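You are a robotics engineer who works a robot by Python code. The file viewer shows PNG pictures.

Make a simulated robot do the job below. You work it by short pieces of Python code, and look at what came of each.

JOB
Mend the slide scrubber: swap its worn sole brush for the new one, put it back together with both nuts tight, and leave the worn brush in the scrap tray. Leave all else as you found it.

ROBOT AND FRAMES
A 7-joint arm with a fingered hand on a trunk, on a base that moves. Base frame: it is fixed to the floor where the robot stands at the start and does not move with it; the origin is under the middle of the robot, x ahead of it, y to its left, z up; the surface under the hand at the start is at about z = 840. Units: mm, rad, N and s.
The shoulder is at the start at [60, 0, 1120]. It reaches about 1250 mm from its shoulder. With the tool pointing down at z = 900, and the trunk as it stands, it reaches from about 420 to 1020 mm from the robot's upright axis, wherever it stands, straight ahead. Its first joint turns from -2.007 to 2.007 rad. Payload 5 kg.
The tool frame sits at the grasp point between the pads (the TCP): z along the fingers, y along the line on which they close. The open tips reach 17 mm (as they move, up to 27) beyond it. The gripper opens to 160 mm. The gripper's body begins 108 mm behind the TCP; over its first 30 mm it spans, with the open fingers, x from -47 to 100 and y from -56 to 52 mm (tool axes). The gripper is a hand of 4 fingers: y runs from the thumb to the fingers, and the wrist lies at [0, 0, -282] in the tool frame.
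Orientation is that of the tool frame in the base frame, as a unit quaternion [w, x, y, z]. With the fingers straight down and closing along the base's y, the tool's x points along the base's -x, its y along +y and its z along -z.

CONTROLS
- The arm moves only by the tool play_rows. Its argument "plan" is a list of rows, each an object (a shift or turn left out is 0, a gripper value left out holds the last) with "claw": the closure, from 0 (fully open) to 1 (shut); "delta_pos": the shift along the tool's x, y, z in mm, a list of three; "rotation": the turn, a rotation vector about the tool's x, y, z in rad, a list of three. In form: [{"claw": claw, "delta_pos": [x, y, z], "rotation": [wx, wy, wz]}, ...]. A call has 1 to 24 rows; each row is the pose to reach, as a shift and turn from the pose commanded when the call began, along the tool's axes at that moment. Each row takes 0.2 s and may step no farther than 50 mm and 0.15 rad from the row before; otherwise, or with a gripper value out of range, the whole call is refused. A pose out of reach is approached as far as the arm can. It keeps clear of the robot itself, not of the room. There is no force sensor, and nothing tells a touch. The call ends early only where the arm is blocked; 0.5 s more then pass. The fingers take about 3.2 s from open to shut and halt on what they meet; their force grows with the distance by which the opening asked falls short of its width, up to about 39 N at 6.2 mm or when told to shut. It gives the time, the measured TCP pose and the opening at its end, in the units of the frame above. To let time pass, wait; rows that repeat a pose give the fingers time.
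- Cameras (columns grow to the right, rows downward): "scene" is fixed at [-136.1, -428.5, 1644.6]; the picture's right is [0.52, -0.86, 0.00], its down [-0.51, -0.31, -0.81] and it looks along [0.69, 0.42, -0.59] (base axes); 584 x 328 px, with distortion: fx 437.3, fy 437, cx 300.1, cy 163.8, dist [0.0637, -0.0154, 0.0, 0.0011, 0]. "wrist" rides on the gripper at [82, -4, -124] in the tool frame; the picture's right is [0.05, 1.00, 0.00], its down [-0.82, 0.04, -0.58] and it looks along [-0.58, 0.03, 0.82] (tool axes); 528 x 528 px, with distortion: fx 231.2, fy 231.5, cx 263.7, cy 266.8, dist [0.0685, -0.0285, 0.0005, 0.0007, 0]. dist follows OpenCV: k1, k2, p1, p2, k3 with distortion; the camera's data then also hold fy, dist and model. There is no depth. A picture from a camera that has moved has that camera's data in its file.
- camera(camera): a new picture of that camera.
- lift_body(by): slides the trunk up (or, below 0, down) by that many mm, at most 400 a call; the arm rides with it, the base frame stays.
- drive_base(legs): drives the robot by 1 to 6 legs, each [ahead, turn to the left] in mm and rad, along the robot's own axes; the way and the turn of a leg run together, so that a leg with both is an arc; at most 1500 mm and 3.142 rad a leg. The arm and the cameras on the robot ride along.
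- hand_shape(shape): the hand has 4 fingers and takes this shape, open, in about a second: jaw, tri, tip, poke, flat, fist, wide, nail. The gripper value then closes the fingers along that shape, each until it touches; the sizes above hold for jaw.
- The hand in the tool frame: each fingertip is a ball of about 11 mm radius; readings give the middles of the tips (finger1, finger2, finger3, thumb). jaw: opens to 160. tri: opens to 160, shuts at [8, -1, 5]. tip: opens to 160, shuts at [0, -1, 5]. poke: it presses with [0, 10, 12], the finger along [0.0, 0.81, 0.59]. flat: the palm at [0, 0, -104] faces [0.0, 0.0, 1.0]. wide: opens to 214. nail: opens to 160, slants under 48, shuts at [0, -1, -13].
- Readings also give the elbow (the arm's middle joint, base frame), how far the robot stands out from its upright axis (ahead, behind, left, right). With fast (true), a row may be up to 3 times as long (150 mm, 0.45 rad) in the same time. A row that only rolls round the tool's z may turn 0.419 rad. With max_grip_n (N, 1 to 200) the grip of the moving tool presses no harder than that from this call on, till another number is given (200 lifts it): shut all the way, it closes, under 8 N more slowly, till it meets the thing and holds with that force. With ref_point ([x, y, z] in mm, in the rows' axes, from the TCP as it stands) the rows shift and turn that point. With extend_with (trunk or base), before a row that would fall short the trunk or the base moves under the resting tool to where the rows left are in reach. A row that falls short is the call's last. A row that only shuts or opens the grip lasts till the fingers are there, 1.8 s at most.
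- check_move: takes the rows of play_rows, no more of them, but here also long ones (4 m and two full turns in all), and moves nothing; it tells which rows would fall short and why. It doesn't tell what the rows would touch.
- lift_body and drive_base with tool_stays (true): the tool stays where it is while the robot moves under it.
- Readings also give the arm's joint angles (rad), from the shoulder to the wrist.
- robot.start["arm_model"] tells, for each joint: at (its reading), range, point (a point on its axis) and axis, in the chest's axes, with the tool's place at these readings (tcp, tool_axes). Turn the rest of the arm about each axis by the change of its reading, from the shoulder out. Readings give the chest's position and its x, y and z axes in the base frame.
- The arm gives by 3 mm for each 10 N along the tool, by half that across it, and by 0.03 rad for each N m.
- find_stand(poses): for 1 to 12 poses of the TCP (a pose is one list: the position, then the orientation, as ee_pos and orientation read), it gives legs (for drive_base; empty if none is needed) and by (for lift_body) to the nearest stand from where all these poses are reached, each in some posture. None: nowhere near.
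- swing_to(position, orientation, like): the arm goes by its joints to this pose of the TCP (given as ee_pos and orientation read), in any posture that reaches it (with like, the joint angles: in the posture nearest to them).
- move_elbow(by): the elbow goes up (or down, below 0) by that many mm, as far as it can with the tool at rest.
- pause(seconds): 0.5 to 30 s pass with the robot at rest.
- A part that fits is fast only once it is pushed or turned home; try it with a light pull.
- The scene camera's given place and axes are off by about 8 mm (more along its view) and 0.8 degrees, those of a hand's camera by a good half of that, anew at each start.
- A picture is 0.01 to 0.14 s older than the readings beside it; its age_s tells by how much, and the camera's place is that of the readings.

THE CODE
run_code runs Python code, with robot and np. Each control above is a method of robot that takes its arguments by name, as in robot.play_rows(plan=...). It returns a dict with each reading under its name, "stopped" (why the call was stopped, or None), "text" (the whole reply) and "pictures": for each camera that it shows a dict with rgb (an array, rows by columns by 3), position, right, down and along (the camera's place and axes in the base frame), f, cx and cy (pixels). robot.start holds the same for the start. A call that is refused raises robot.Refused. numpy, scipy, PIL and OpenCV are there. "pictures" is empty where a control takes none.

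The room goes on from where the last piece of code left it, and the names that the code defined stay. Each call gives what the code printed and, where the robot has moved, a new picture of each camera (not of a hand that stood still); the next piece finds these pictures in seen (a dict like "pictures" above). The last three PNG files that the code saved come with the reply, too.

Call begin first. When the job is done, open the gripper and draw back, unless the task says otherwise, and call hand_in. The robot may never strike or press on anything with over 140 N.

Request:
begin()

```text
The code runs in /workdir/runs/start0.
time_s: 0.0
ee_pos: [624.1, -132.0, 1068.2]
orientation: [0.0, 0.0, 1.0, 0.001]
width: 160.0
shape: jaw
fingertips: [[30.3, 90.7, 7.2], [-0.5, 89.9, 7.2], [-30.0, 89.0, 7.5], [0.3, -92.0, 4.8]]
joint angles: [0.597, 0.309, 0.436, 1.916, -0.157, 0.949, -1.656]
elbow: [226.8, -89.8, 1585.9]
trunk travel left (down, up): [-475.0, 515.0]
robot x, y, heading: [-1.0, 1.8, 0.003]
stands out: [680.0, 310.0, 350.0, 350.0]
chest position: [-1.0, -0.6, 1120.5]
chest axes: [[1.0, 0.0, -0.0001], [0.0, 1.0, 0.0], [0.0001, 0.0, 1.0]]
at 0 s; pictures: scene, wrist
```

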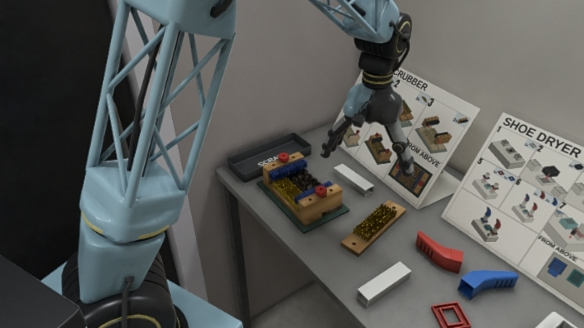

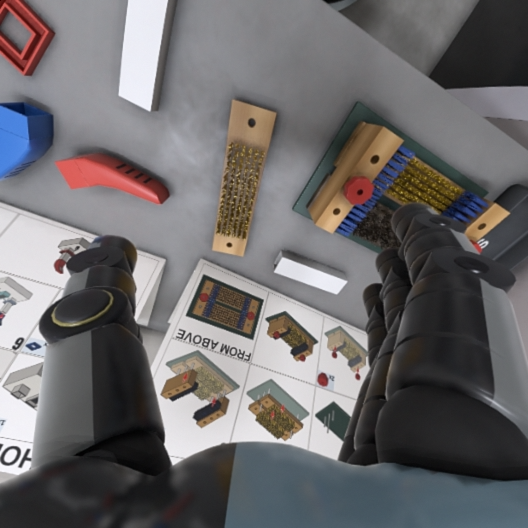

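```python
from PIL import Image
import cv2, json
s=robot.start
print(s.keys())
for k,p in s['pictures'].items():
    print(k,{a:b for a,b in p.items() if a!='rgb'})
print(s['arm_model'])
def save(p,name,box=None,sc=3):
    im=Image.fromarray(p['rgb'])
    if box: im=im.crop(box)
    im=im.resize((int(im.width*sc),int(im.height*sc)),Image.LANCZOS); im.save(name)
save(s['pictures']['scene'],'a.png',(200,50,584,328),4)
save(s['pictures']['wrist'],'b.png',None,2.5)
```

```text
dict_keys(['stopped', 'text', 'time_s', 'ee_pos', 'orientation', 'width', 'shape', 'fingertips', 'joint angles', 'elbow', 'trunk travel left (down, up)', 'robot x, y, heading', 'stands out', 'chest position', 'chest axes', 'pictures', 'arm_model'])
scene {'position': array([-136.1, -428.5, 1644.6]), 'right': array([ 0.516 , -0.8566,  0.    ]), 'down': array([-0.5077, -0.3058, -0.8054]), 'along': array([ 0.6899,  0.4156, -0.5927]), 'f': 437.3, 'cx': 300.1, 'cy': 163.8, 'fy': 437.0, 'dist': array([ 0.0637, -0.0154,  0.    ,  0.0011,  0.    ]), 'model': 'radial', 'age_s': 0.073}
wrist {'position': array([ 544.5, -137.2, 1191. ]), 'right': array([-0.0512,  0.9987,  0.001 ]), 'down': array([0.8159, 0.0412, 0.5768]), 'along': array([ 0.5759,  0.0304, -0.8169]), 'f': 231.2, 'cx': 263.7, 'cy': 266.8, 'fy': 231.5, 'dist': array([ 0.0685, -0.0285,  0.0005,  0.0007,  0.    ]), 'model': 'radial', 'age_s': 0.041}
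{'at': [0.59725, 0.30945, 0.43686, 1.91567, -0.15795, 0.94998, -1.65719], 'range': [[-1.95477, 1.95477], [-0.31416, 2.70526], [-2.56563, 2.56563], [0.03491, 2.56563], [-2.86234, 2.86234], [-2.00713, 2.00713], [-3.00197, 3.00197]], 'point': [[59.9, 0.0, -99.9], [59.9, 0.0, 0.1], [97.6, -25.6, 142.7], [226.7, -91.3, 463.7], [370.3, -110.5, 412.6], [624.3, -132.3, 230.4], [624.3, -132.2, 160.4]], 'axis': [[0.0001, 0.0, -1.0], [0.5623, 0.8269, 0.0], [0.2517, -0.1712, 0.9525], [0.1762, 0.9759, 0.1288], [0.8105, -0.0696, -0.5816], [0.0862, 0.9963, 0.0009], [0.0002, 0.0009, -1.0]], 'slides': [False, False, False, False, False, False, False], 'tcp': [624.3, -132.0, -51.4], 'tool_axes': [[-1.0, -0.0001, -0.0002], [-0.0001, 1.0, 0.0009], [0.0002, 0.0009, -1.0]]}
at 0 s; pictures: a.png, b.png
```

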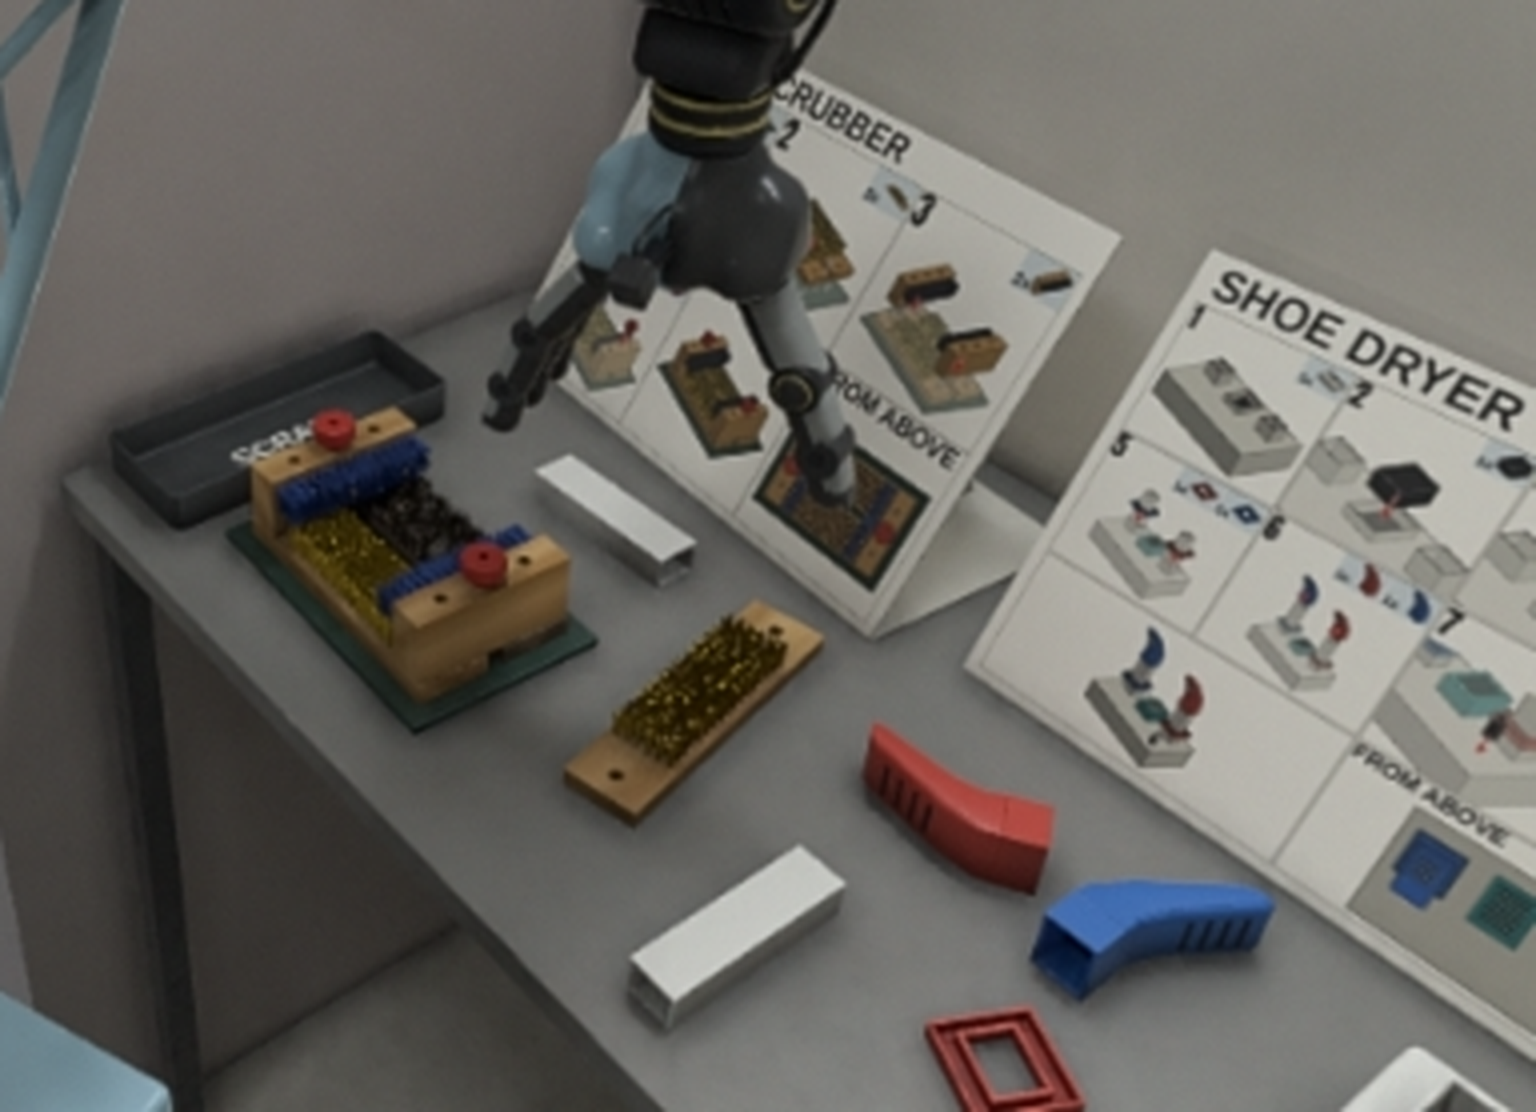

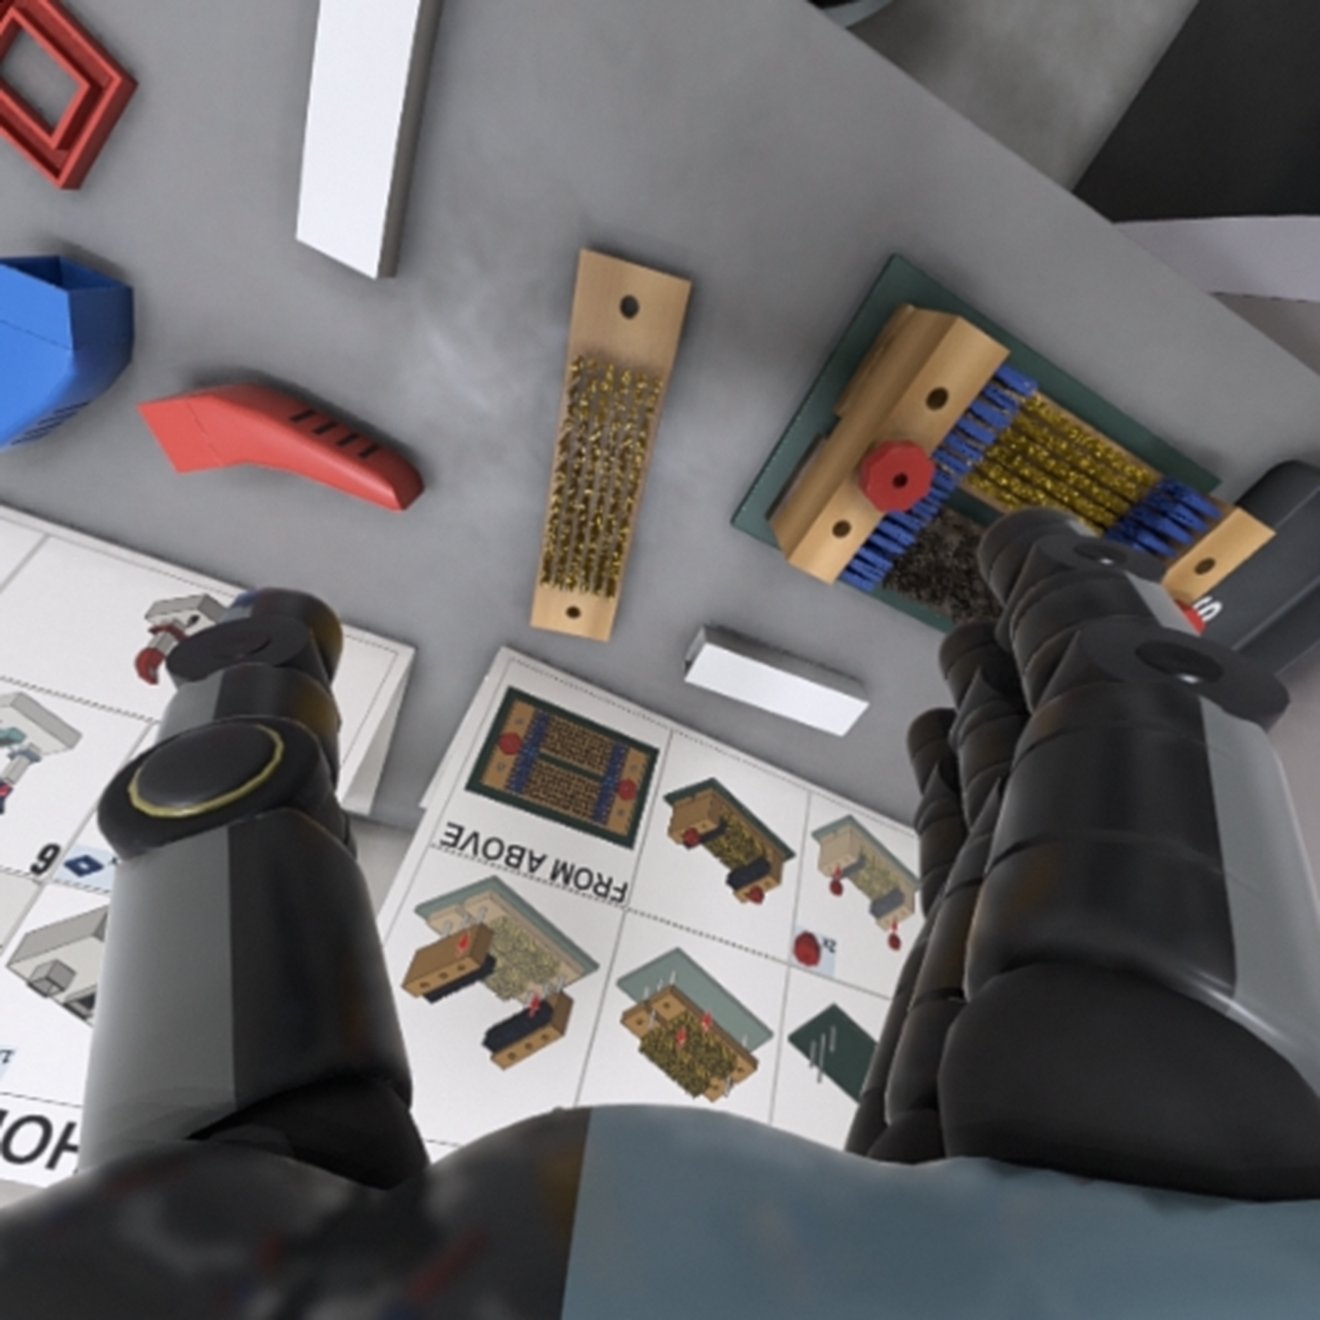

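```python
from scipy.spatial.transform import Rotation as Rot
np.set_printoptions(precision=2,suppress=True)
def q2R(q): return Rot.from_quat([q[1],q[2],q[3],q[0]]).as_matrix()
def R2q(R):
    q=Rot.from_matrix(R).as_quat(); return [q[3],q[0],q[1],q[2]]
def KD(p): return np.array([[p['f'],0,p['cx']],[0,p['fy'],p['cy']],[0,0,1.]]),np.array(p['dist'],float)
def camR(p):
    M=np.array([p['right'],p['down'],p['along']]).T
    U,_,V=np.linalg.svd(M); return U@V
def ray(p,uv):
    K,D=KD(p)
    n=cv2.undistortPointsIter(np.array([[uv]],float),K,D,None,None,(3,50,1e-9))[0,0]
    d=camR(p)@np.array([n[0],n[1],1]); return np.array(p['position'],float),d/np.linalg.norm(d)
def onz(p,uv,z):
    o,d=ray(p,uv); return o+d*(z-o[2])/d[2]
def proj(p,X):
    K,D=KD(p); X=np.atleast_2d(np.array(X,float))
    Y=(X-p['position'])@camR(p)
    return cv2.projectPoints(Y.reshape(-1,1,3),np.zeros(3),np.zeros(3),K,D)[0].reshape(-1,2)
def tri(obs):
    A=np.zeros((3,3));b=np.zeros(3)
    rs=[ray(p,uv) for p,uv in obs]
    for o,d in rs:
        M=np.eye(3)-np.outer(d,d);A+=M;b+=M@o
    X=np.linalg.solve(A,b)
    return X,[round(float(np.linalg.norm(np.cross(X-o,d))),2) for o,d in rs]
S0=s['pictures']['scene'];W0=s['pictures']['wrist']
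def sc(u,v): return (200+(u+.5)/4-.5,50+(v+.5)/4-.5)
def wr(u,v): return ((u+.5)/2.5-.5,(v+.5)/2.5-.5)
print('nut near',tri([(S0,sc(483,556)),(W0,wr(899,480))]))
print('newbrush hole1',tri([(S0,sc(615,775)),(W0,wr(629,306))]))
print('newbrush hole2',tri([(S0,sc(775,630)),(W0,wr(572,611))]))
print('base corner',tri([(S0,sc(415,722)),(W0,wr(893,256))]))
print('base corner2',tri([(S0,sc(597,637)),(W0,wr(732,522))]))
print('far hole',tri([(S0,sc(293,460)),(W0,wr(1204,566))]))
print('sheet corner',tri([(S0,sc(872,636)),(W0,wr(503,648))]))
for n,uv in dict(tray1=(180,525),tray2=(112,460),tray3=(445,410),tablecorner=(65,482),tableedge=(665,1110),sheetL=(500,340),tube=(660,590),tube2=(540,490)).items(): print(n,onz(S0,sc(*uv),840))
```

```text
nut near (array([617.87, -32.9 , 942.06]), [0.94, 0.94])
newbrush hole1 (array([ 568.16, -152.92,  855.39]), [2.29, 2.29])
newbrush hole2 (array([ 740.87, -187.79,  854.97]), [3.08, 3.08])
base corner (array([542.55, -29.55, 858.17]), [0.28, 0.28])
base corner2 (array([672.07, -89.86, 857.97]), [2.68, 2.68])
far hole (array([660.73, 138.72, 921.89]), [1.96, 1.96])
sheet corner (array([ 784.31, -241.27,  839.79]), [3.97, 3.97])
tray1 [643.4  231.85 840.  ]
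tray2 [681.12 325.46 840.  ]
tray3 [872.75 138.71 840.  ]
tablecorner [640.58 338.22 840.  ]
tableedge [ 386.74 -270.39  840.  ]
sheetL [987.58 150.73 840.  ]
tube [ 758.61 -100.98  840.  ]
tube2 [817.92  24.32 840.  ]
at 0 s; pictures: none, as the robot has not moved
```

```python
def Rz(a): return Rot.from_rotvec([0,0,a]).as_matrix()
def Rx(a): return Rot.from_rotvec([a,0,0]).as_matrix()
def Ry(a): return Rot.from_rotvec([0,a,0]).as_matrix()
RD=np.diag([-1.,1,-1])
def Rdown(yaw_deg,tilt_deg=0): return Rz(np.radians(yaw_deg))@RD@Ry(np.radians(tilt_deg))
class St: pass
st=St(); st.p=np.array(s['ee_pos'],float); st.R=q2R(s['orientation']); st.last=s; st.claw=0
def meas(r=None):
    r=r or st.last
    return np.array(r['ee_pos'],float),q2R(r['orientation'])
def resync():
    st.p,st.R=meas()
def yaw_of(R): return np.degrees(np.arctan2(-R[0,1],R[1,1]))
def rep(r=None,tag=''):
    r=r or st.last
    p,R=meas(r)
    print(tag,'t',r['time_s'],'pos',p,'yaw %.1f'%yaw_of(R),'err',p-st.p,'rerr',np.degrees(Rot.from_matrix(R@st.R.T).as_rotvec()),'w',r['width'],'j7',r['joint angles'][6],'STOP' if r['stopped'] else '',r['stopped'] or '')
def play(poses,claws=None,**kw):
    """poses: list of absolute (p,R)"""
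    i=0
    while i<len(poses):
        ch=poses[i:i+24]; plan=[]
        for j,(p,R) in enumerate(ch):
            row={'delta_pos':[float(x) for x in st.R.T@(np.array(p)-st.p)],'rotation':[float(x) for x in Rot.from_matrix(st.R.T@R).as_rotvec()]}
            if claws is not None and claws[i+j] is not None:
                row['claw']=float(claws[i+j]); st.claw=row['claw']
            plan.append(row)
        r=robot.play_rows(plan=plan,**kw); st.last=r
        st.p=np.array(ch[-1][0],float); st.R=ch[-1][1]
        if r['stopped']:
            print('STOPPED',r['stopped']); print(r['text']); resync(); return r
        i+=24
    return r
def path(p0,R0,p1,R1,step=35,astep=0.12):
    p0=np.array(p0,float);p1=np.array(p1,float)
    rv=Rot.from_matrix(R0.T@R1).as_rotvec()
    n=max(1,int(np.ceil(np.linalg.norm(p1-p0)/step)),int(np.ceil(np.linalg.norm(rv)/astep)))
    return [(p0+(p1-p0)*k/n,R0@Rot.from_rotvec(rv*k/n).as_matrix()) for k in range(1,n+1)]
def move(p=None,R=None,step=35,astep=0.12,claw=None,hold=1,quiet=False,**kw):
    p=st.p if p is None else p; R=st.R if R is None else R
    ps=path(st.p,st.R,p,R,step,astep); ps+= [ps[-1]]*hold
    r=play(ps,[claw]*len(ps),**kw)
    if not quiet: rep(r)
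    return r
def grip(c,n=1,**kw):
    r=play([(st.p,st.R)]*n,[c]*n,**kw); rep(r,'grip'); return r
def cam(name='wrist'):
    r=robot.camera(camera=name); p=r['pictures'][name]; p['tcp']=meas(r); p['tips']=r.get('fingertips'); return p
def saver(p,name,box=None,sc=2.5):
    im=Image.fromarray(p['rgb'])
    if box: im=im.crop(box)
    im=im.resize((int(im.width*sc),int(im.height*sc)),Image.LANCZOS).rotate(180); im.save(name)
P={}
r=move([640,-10,1110],Rdown(-25))
print(r['text'])
P['a']=cam(); saver(P['a'],'a.png')
```

```text
t 1.5 pos [ 639.8   -9.6 1109. ] yaw -25.1 err [-0.2  0.4 -1. ] rerr [-0.06  0.25 -0.07] w 160.0 j7 -1.033  
time_s: 1.5
ee_pos: [639.8, -9.6, 1109.0]
orientation: [-0.002, 0.217, 0.976, -0.001]
width: 160.0
shape: jaw
fingertips: [[30.4, 90.0, 5.9], [0.5, 90.1, 5.8], [-30.0, 90.1, 5.2], [0.3, -92.0, 4.8]]
joint angles: [0.372, 0.267, 0.419, 1.871, -0.126, 1.033, -1.033]
elbow: [226.5, -46.3, 1591.9]
joints allow a turn about the tool's z of: [4.189, -2.793]
trunk travel left (down, up): [-475.0, 515.0]
robot x, y, heading: [-1.0, 1.8, 0.003]
stands out: [720.0, 310.0, 350.0, 350.0]
chest position: [-1.1, -0.4, 1120.5]
chest axes: [[1.0, -0.0001, 0.0], [0.0001, 1.0, -0.0002], [0.0, 0.0002, 1.0]]
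Traceback (most recent call last):
  File "code3", line 57, in <module>
    P['a']=cam(); saver(P['a'],'a.png')
           ~~~^^
  File "code3", line 49, in cam
    r=robot.camera(camera=name); p=r['pictures'][name]; p['tcp']=meas(r); p['tips']=r.get('fingertips'); return p
                                                                 ~~~~^^^
  File "code3", line 11, in meas
    return np.array(r['ee_pos'],float),q2R(r['orientation'])
                    ~^^^^^^^^^^
KeyError: 'ee_pos'
at 2 s; pictures: scene, wrist
```

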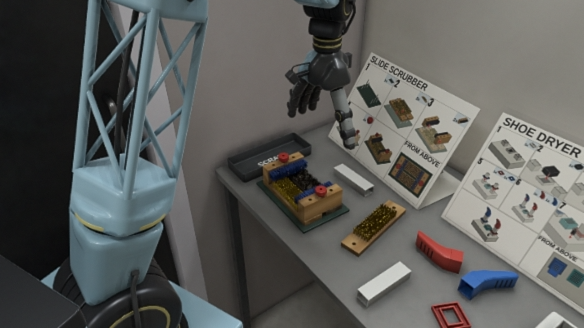

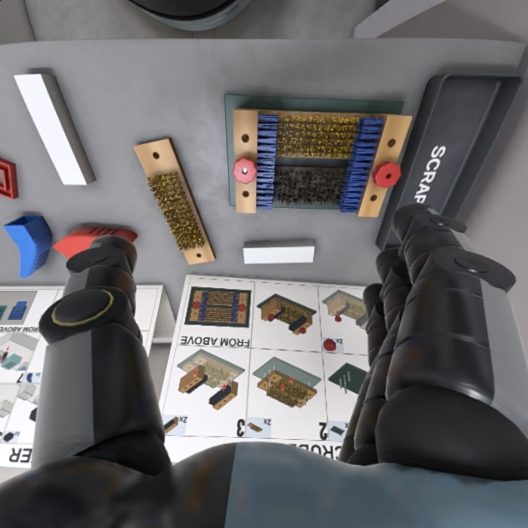

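```python
def cam(name='wrist'):
    r=robot.camera(camera=name); p=r['pictures'][name]; p['tcp']=meas(); p['tips']=st.last.get('fingertips'); return p
P['a']=cam(); saver(P['a'],'a.png',(120,60,528,300),4)
r=move([735,0,1100],Rdown(-25,-20))
print(st.R[:,2])
P['b']=cam(); saver(P['b'],'b.png',(100,100,430,460),4)
```

```text
t 2.6 pos [ 734.    -1.  1100.5] yaw -24.8 err [-1.  -1.   0.5] rerr [0.19 0.15 0.16] w 160.0 j7 -0.764  
[ 0.31 -0.14 -0.94]
at 3 s; pictures: scene, wrist, a.png, b.png
```

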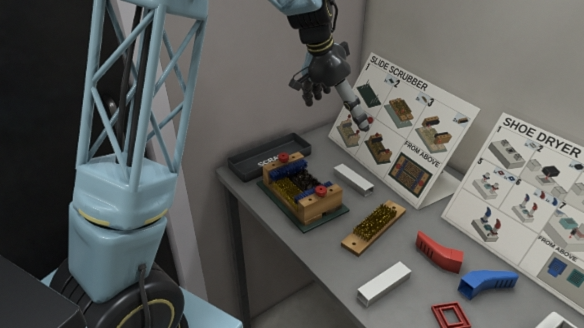

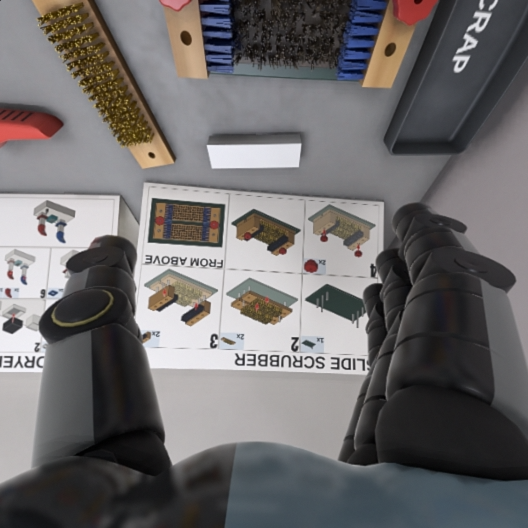

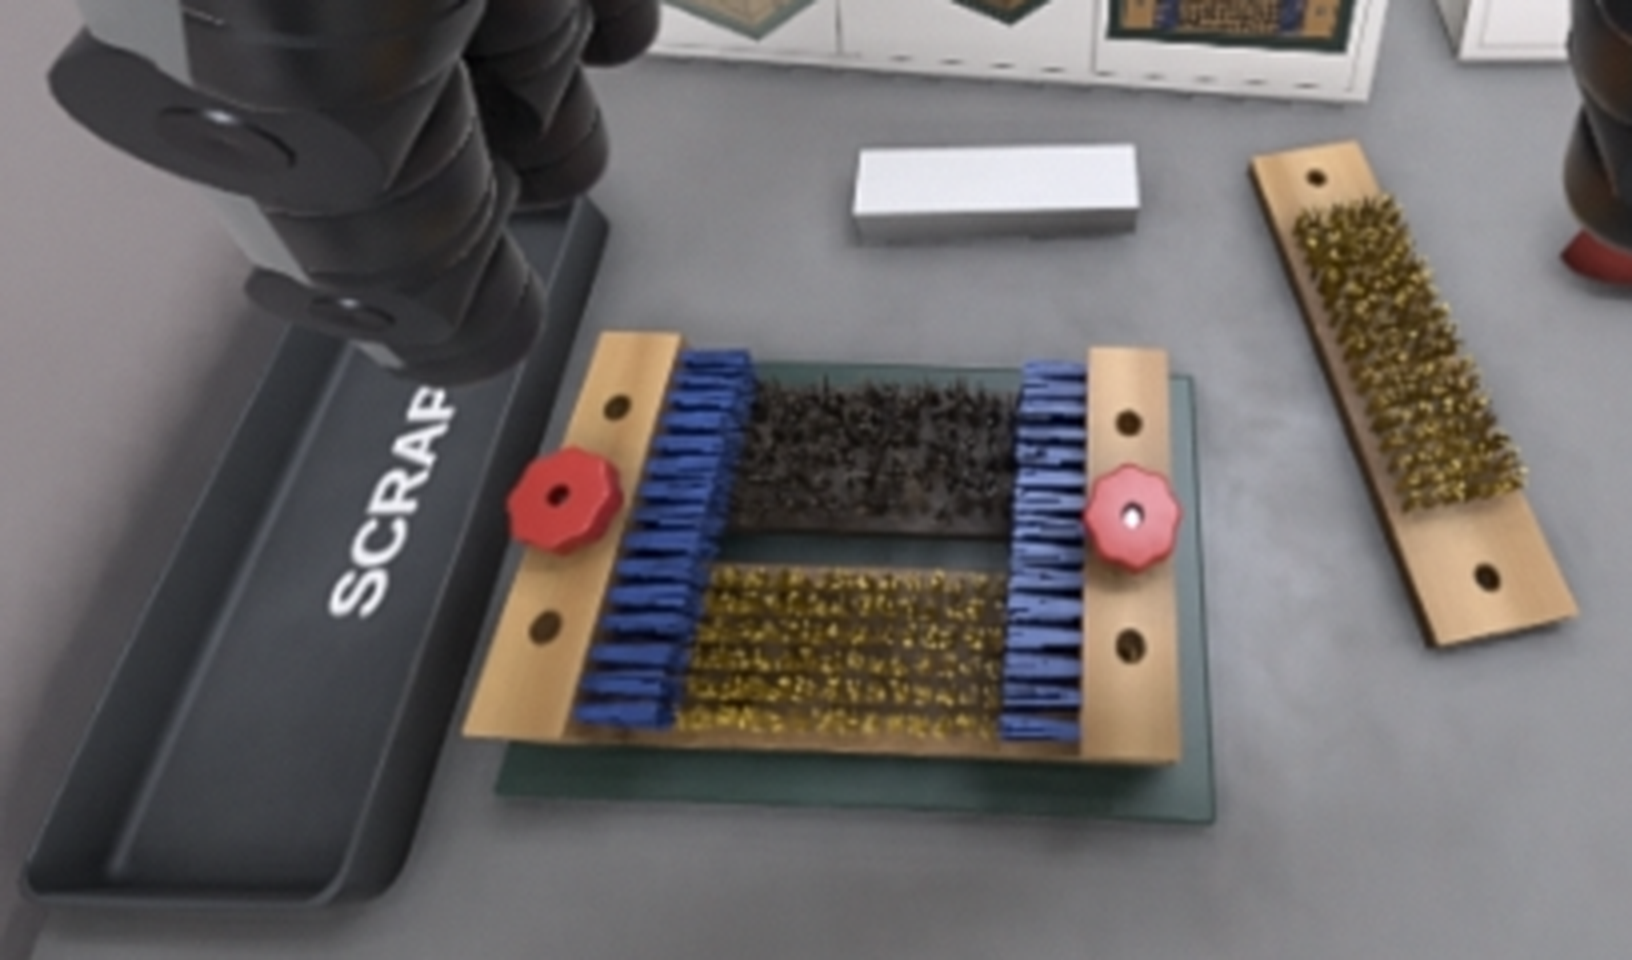

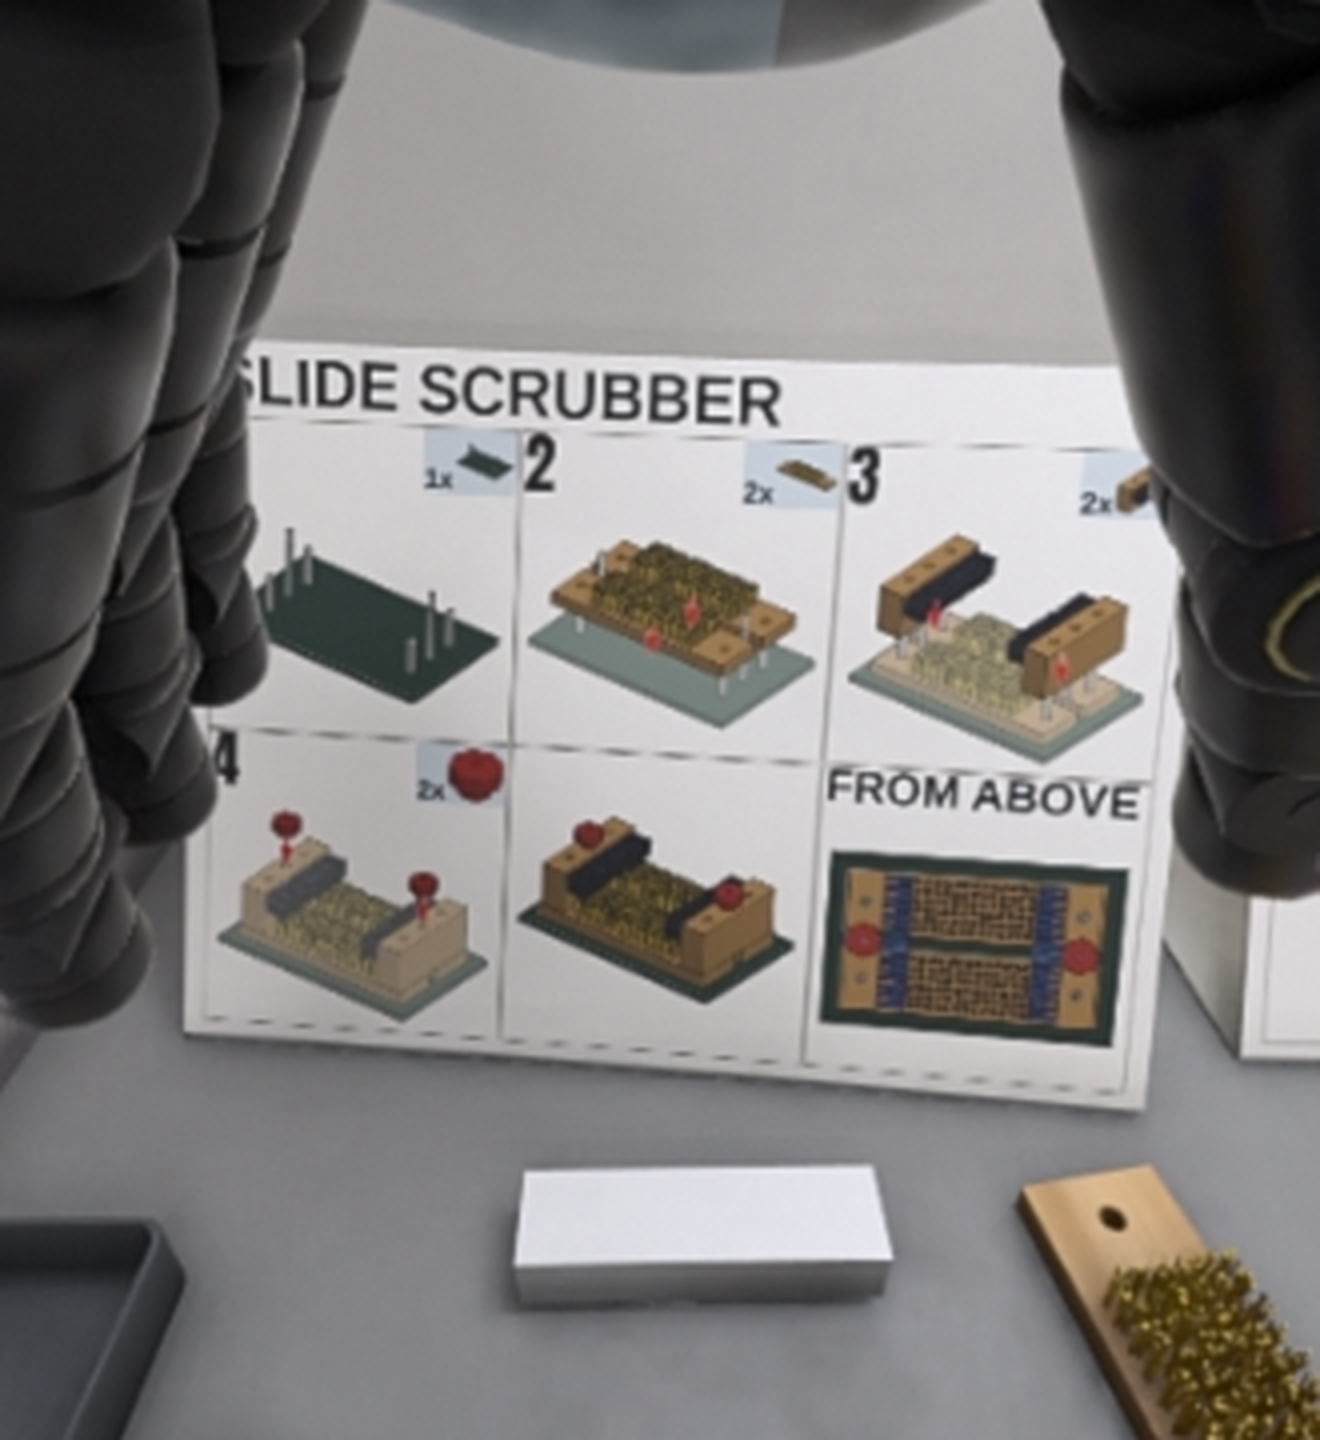

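```python
C0=np.array([655,45,0.])
views=[('c',[650,45,1020],-25,0),('d',[610,-60,1020],-25,10),('e',[640,20,1030],35,0),('f',[620,-80,1010],20,5),('g',[650,30,1020],-80,0),('h',[640,-20,1020],-115,10),('i',[650,10,1030],-170,0)]
for n,p,y,t in views:
    move(p,Rdown(y,t),astep=0.14,hold=2); P[n]=cam()
def sheet(names,fn,cols=2,sc=1.5):
    ims=[Image.fromarray(P[n]['rgb']).resize((int(528*sc),int(528*sc)),Image.LANCZOS) for n in names]
    rows=(len(ims)+cols-1)//cols; W=ims[0].width
    o=Image.new('RGB',(W*cols,W*rows))
    for i,im in enumerate(ims): o.paste(im,((i%cols)*W,(i//cols)*W))
    o.save(fn)
sheet('cdef','a.png'); sheet('ghi','b.png')
```

```text
t 4.1 pos [ 649.6   44.8 1019. ] yaw -25.1 err [-0.4 -0.2 -1. ] rerr [ 0.22 -0.05 -0.07] w 160.0 j7 -0.878  
 t 5.7 pos [ 610.1  -61.8 1022.1] yaw -24.8 err [ 0.1 -1.8  2.1] rerr [-0.2   0.03  0.21] w 160.0 j7 -1.145  
 t 7.8 pos [ 640.4   20.6 1031.6] yaw 35.3 err [0.4 0.6 1.6] rerr [-0.14  0.07  0.28] w 160.0 j7 -1.869  
 t 9.1 pos [ 620.3  -81.3 1009.5] yaw 20.0 err [ 0.3 -1.3 -0.5] rerr [0.16 0.15 0.05] w 160.0 j7 -1.784  
 t 12.3 pos [ 651.3   30.5 1020.1] yaw -79.9 err [1.3 0.5 0.1] rerr [-0.24 -0.1   0.07] w 160.0 j7 -0.026  
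 t 13.8 pos [ 639.8  -20.1 1019.8] yaw -114.9 err [-0.2 -0.1 -0.2] rerr [-0.15 -0.17  0.06] w 160.0 j7 0.216  
 t 16.0 pos [ 650.5   10.8 1030. ] yaw -170.0 err [0.5 0.8 0. ] rerr [-0.11 -0.01 -0.02] w 160.0 j7 1.374
at 16 s; pictures: scene, wrist, a.png, b.png
```

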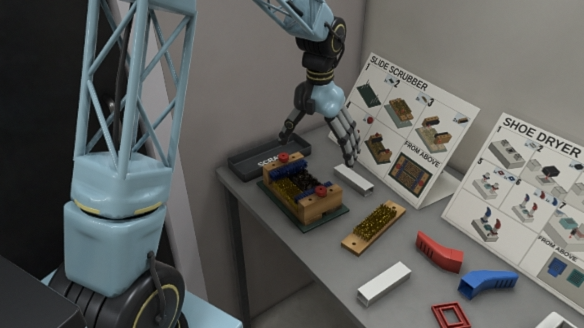

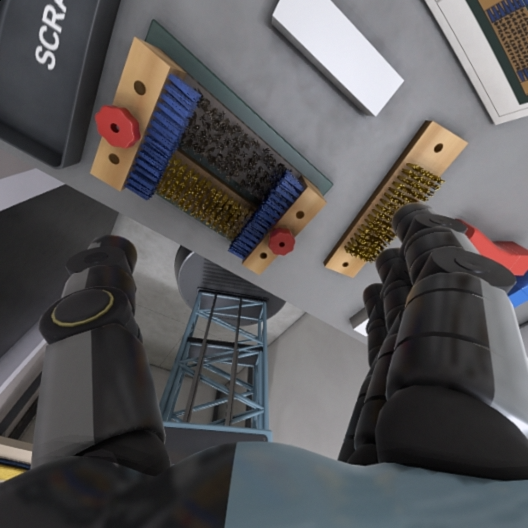

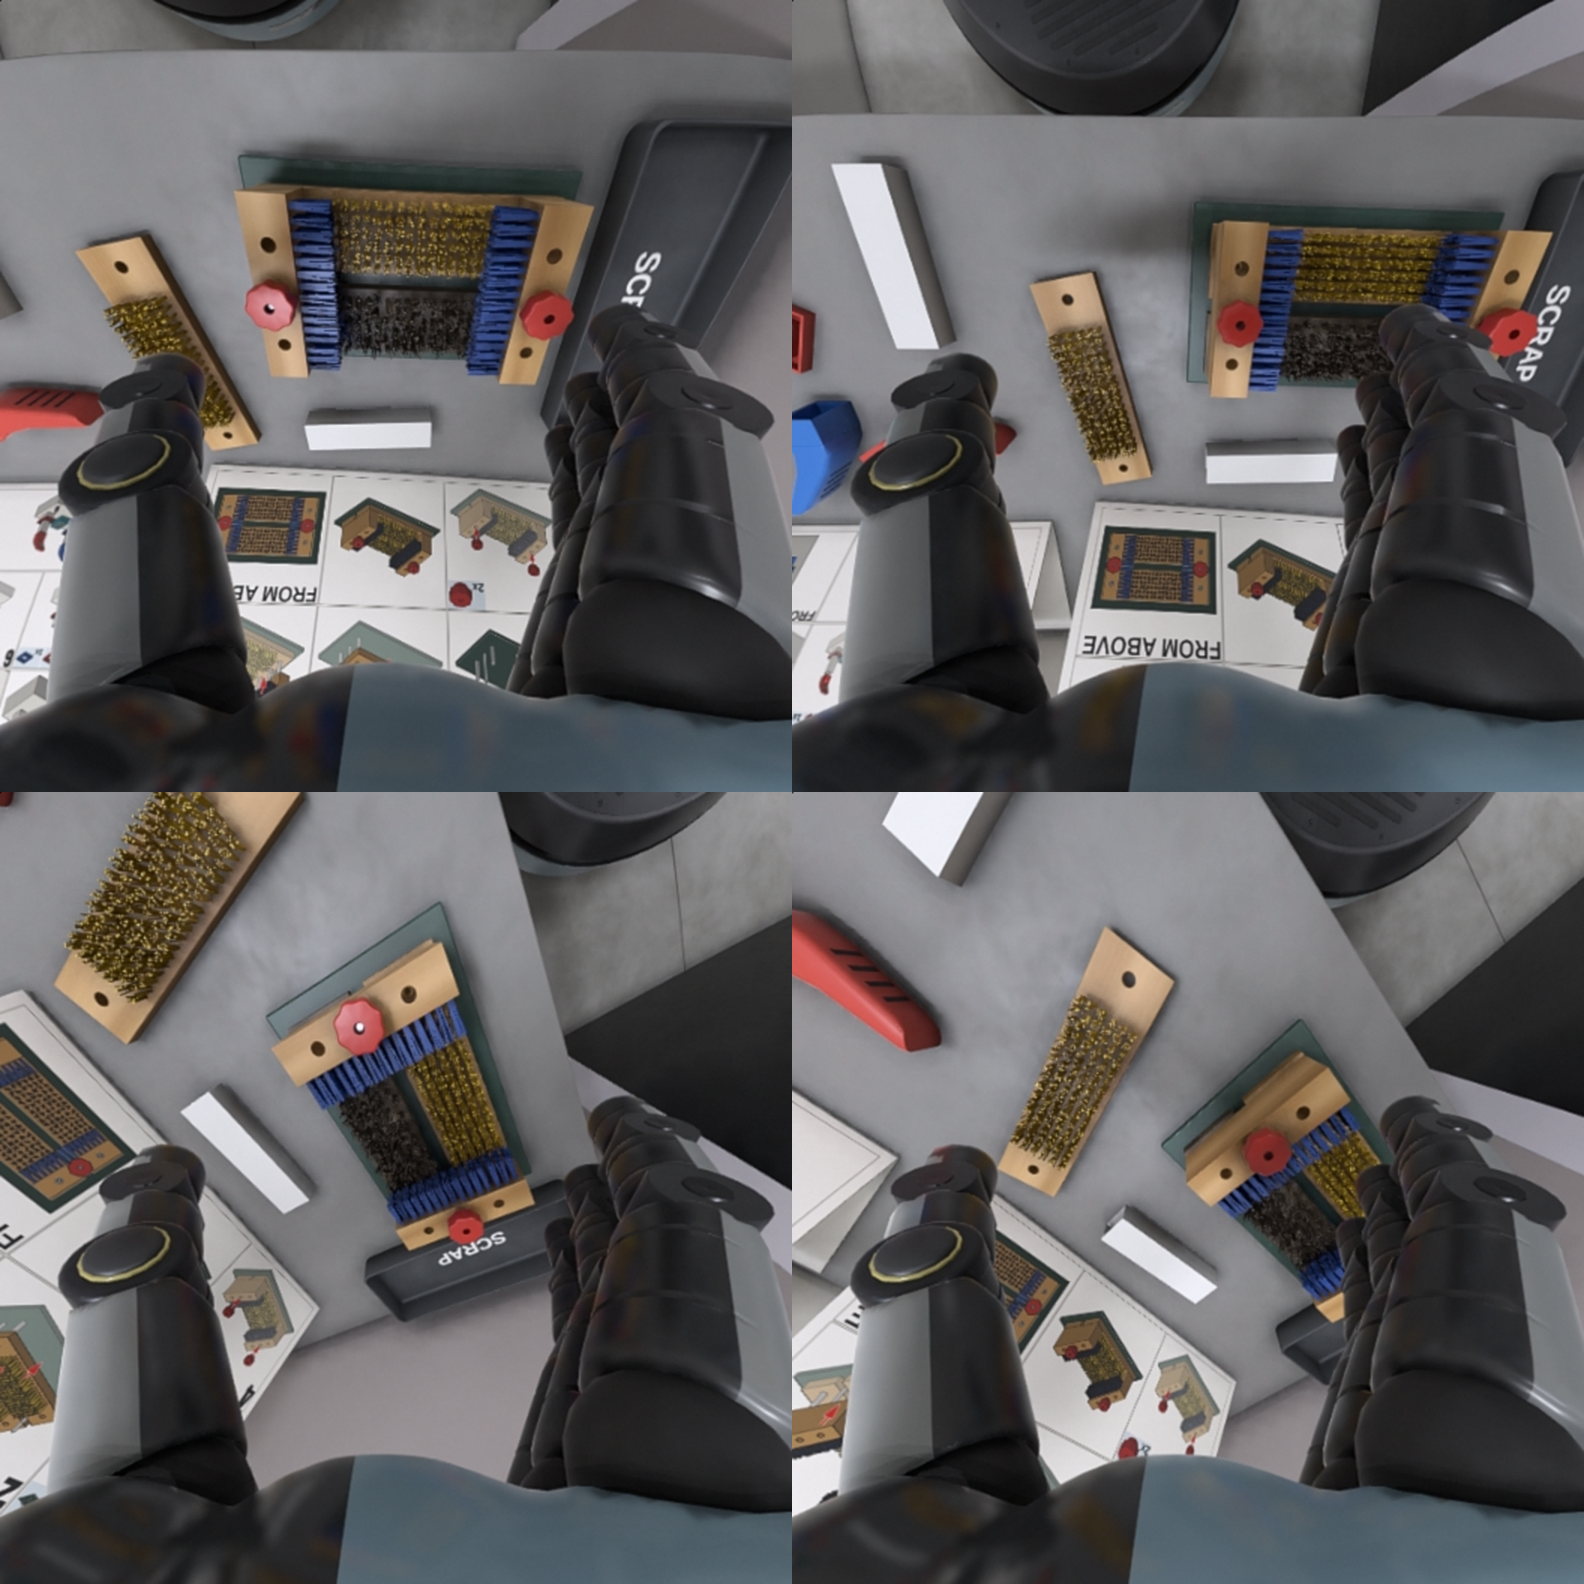

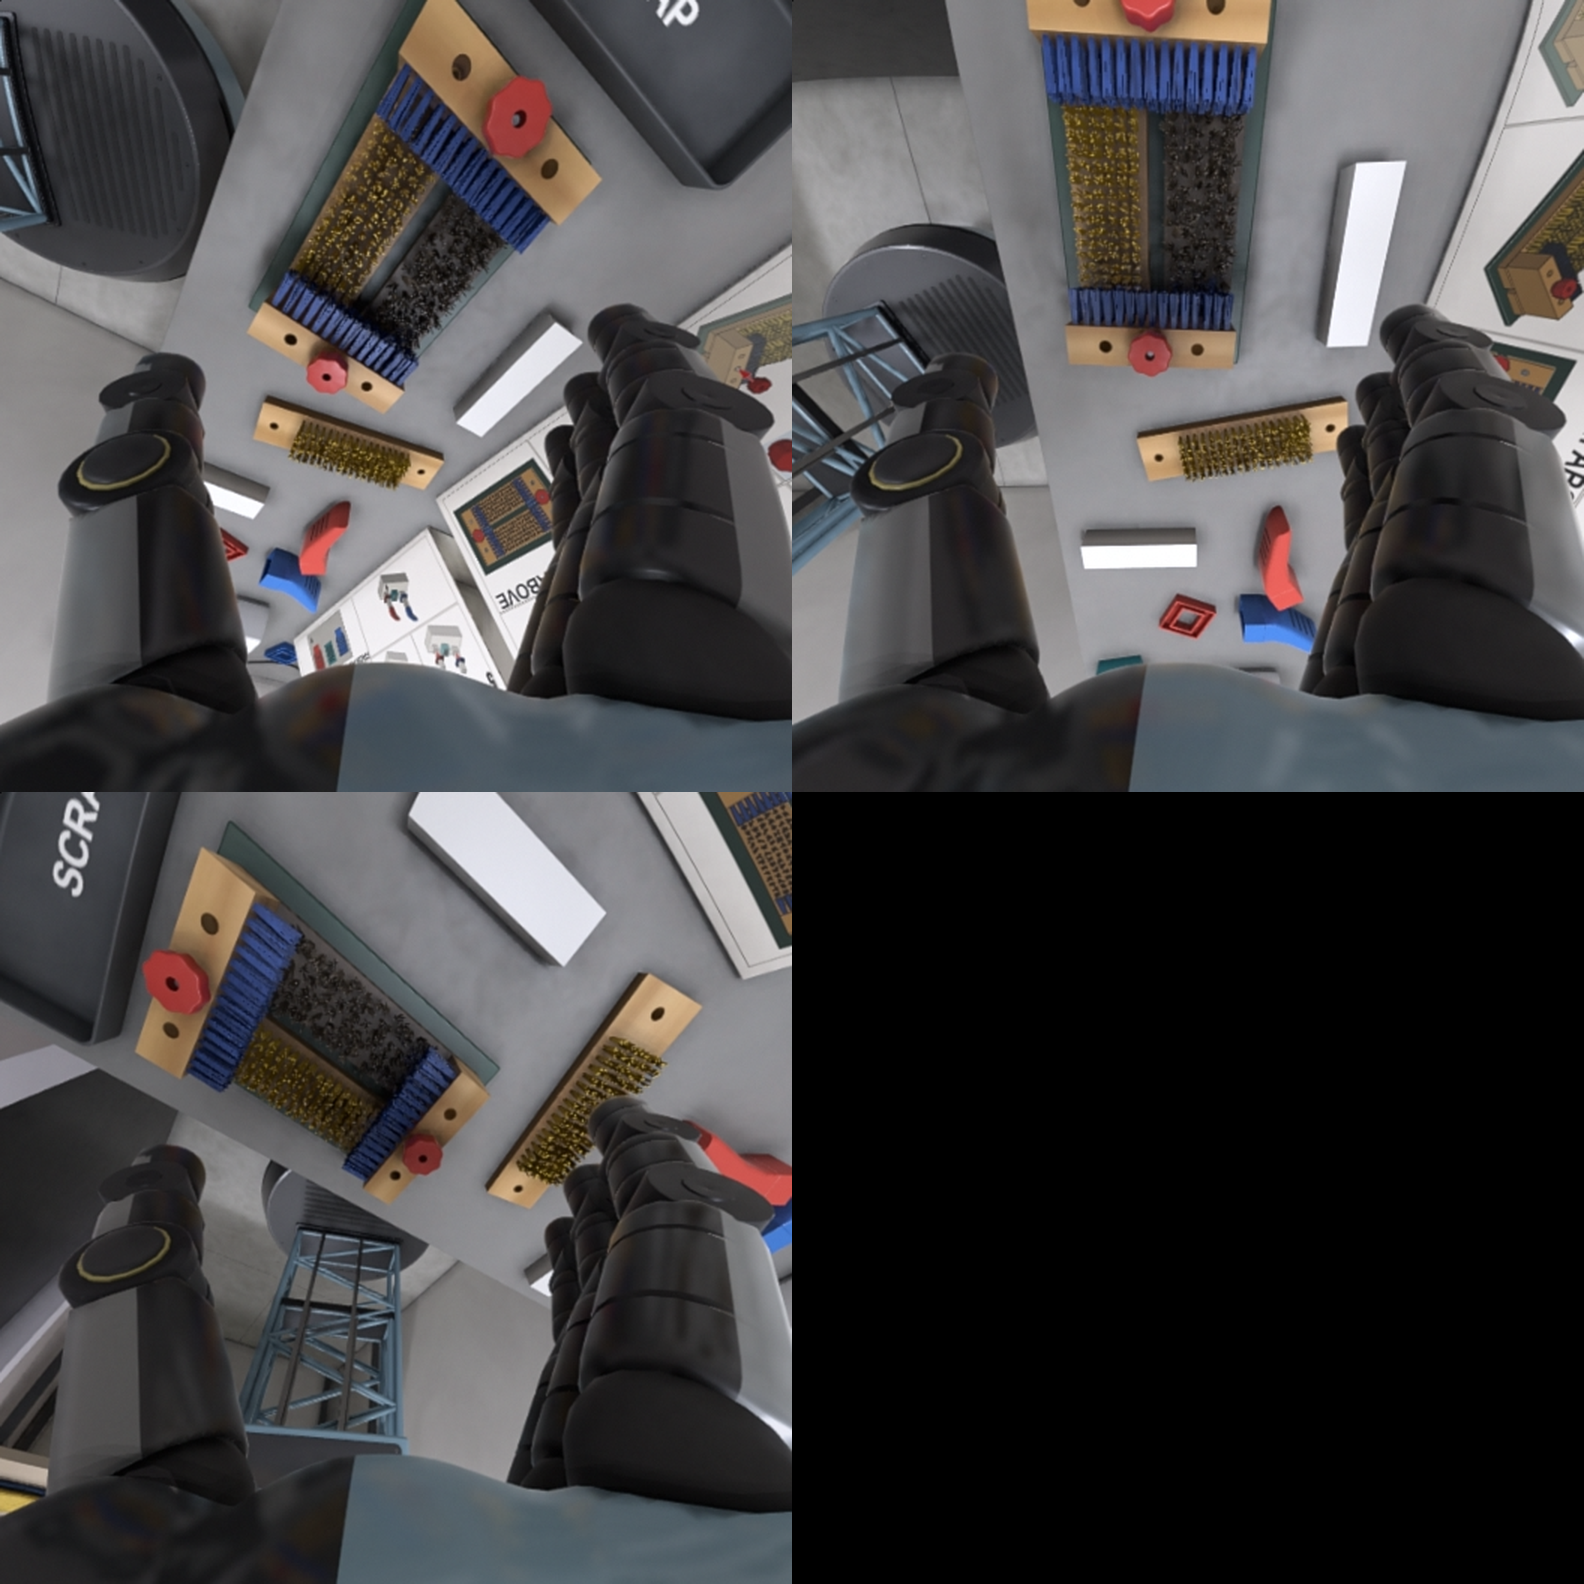

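```python
from scipy.optimize import least_squares
from scipy import ndimage as ndi
raw={'c':((0,0),dict(RN=(268,245),RF=(284,345),LN=(554,256),LF=(525,353),BN=(121,267),BF=(227,435))),
'd':((792,0),dict(RN=(1242,268),RF=(1232,364),LN=(1512,276),BN=(1067,299),BF=(1123,468))),
'e':((0,792),dict(RN=(408,994),RF=(318,1048),LN=(498,1203),LF=(429,1230),BF=(101,999))),
'f':((792,792),dict(RN=(1302,1112),RF=(1226,1173),BN=(1128,979),BF=(1033,1169))),
'g':((0,0),dict(LN=(461,67),LF=(549,168),RN=(290,339),RF=(366,386),BN=(274,426),BF=(421,471))),
'h':((792,0),dict(RN=(1105,346),RF=(1197,350),BN=(1159,458),BF=(1329,428))),
'i':((0,792),dict(LF=(209,923),LN=(171,1030),RF=(450,1114),RN=(395,1175),BF=(657,1013),BN=(518,1188)))}
def blob(p,uv,rad=10,ch=0,up=6):
    g=p['rgb'][:,:,ch].astype(np.float32)
    n=int(2*rad*up+1)
    xs=uv[0]+(np.arange(n)-n//2)/up; ys=uv[1]+(np.arange(n)-n//2)/up
    X,Y=np.meshgrid(xs,ys)
    G=cv2.remap(g,X.astype(np.float32),Y.astype(np.float32),cv2.INTER_CUBIC,borderMode=cv2.BORDER_REPLICATE)
    rr=np.hypot(X-uv[0],Y-uv[1])
    lo=np.percentile(G[rr<2.5],40); hi=np.percentile(G[(rr<rad)&(rr>rad*.6)],65)
    m=ndi.binary_fill_holes(G<(lo+hi)/2); lab,k=ndi.label(m); l=lab[n//2,n//2]
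    if l==0: return None
    m=lab==l
    if m[0].any() or m[-1].any() or m[:,0].any() or m[:,-1].any(): return None
    return np.array([X[m].mean(),Y[m].mean()]),np.sqrt(m.sum()/np.pi)/up
OBS=[]
for v,(o,d) in raw.items():
    for k,uv in d.items():
        u=((uv[0]-o[0]+.5)/1.5-.5,(uv[1]-o[1]+.5)/1.5-.5)
        b=blob(P[v],u)
        if b is None: print('fail',v,k); continue
        OBS.append((v,k,b[0])); 
        if np.linalg.norm(b[0]-u)>1: print(v,k,b,u)
names=sorted({k for _,k,_ in OBS})
X0={k:tri([(P[v],uv) for v,kk,uv in OBS if kk==k]) for k in names}
for k in names: print(k,X0[k])
for v in 'ac':
    p,R=P[v]['tcp']; print(R.T@(P[v]['position']-p), Rot.from_matrix(R.T@camR(P[v])).as_rotvec(degrees=True))
# add the further views
P['w0']=dict(W0); P['w0']['tcp']=meas(s)
for v in ['a','b','w0']:
    for k in names:
        u=proj(P[v],X0[k][0])[0]
        print(v,k,u)
```

```text
BF (array([ 730.81, -176.1 ,  865.39]), [2.1, 4.26, 4.86, 4.22, 1.69, 4.28, 6.9])
BN (array([ 563.83, -143.81,  864.93]), [2.62, 4.08, 4.67, 1.46, 3.41, 6.91])
LF (array([715.11, 118.07, 927.63]), [2.26, 3.06, 2.84, 3.68])
LN (array([658.74, 144.33, 923.19]), [1.43, 5.33, 3.0, 2.4, 5.42])
RF (array([645.91, -37.16, 921.47]), [1.88, 4.53, 4.31, 4.32, 1.72, 4.31, 6.58])
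RN (array([587.92, -10.56, 921.26]), [1.87, 4.71, 3.94, 4.41, 2.01, 4.02, 6.69])
[  81.51   -4.72 -123.  ] [-28.3  -26.73  84.08]
[  79.71   -3.52 -125.05] [-28.09 -26.84  83.98]
a BF [199.41 253.39]
a BN [156.38 152.86]
a LF [376.23 196.9 ]
a LN [393.38 141.89]
a RF [246.65 191.97]
a RN [246.59 136.05]
b BF [152.6 150.4]
b BN [ 48.06 -29.38]
b LF [395.47  42.15]
b LN [430.98 -69.15]
b RF [187.55  30.28]
b RN [171.11 -92.04]
w0 BF [233.38 243.5 ]
w0 BN [257.01 119.68]
w0 LF [446.4  265.25]
w0 LN [489.42 226.13]
w0 RF [342.12 209.81]
w0 RN [381.74 157.35]
at 16 s; pictures: none, as the robot has not moved
```

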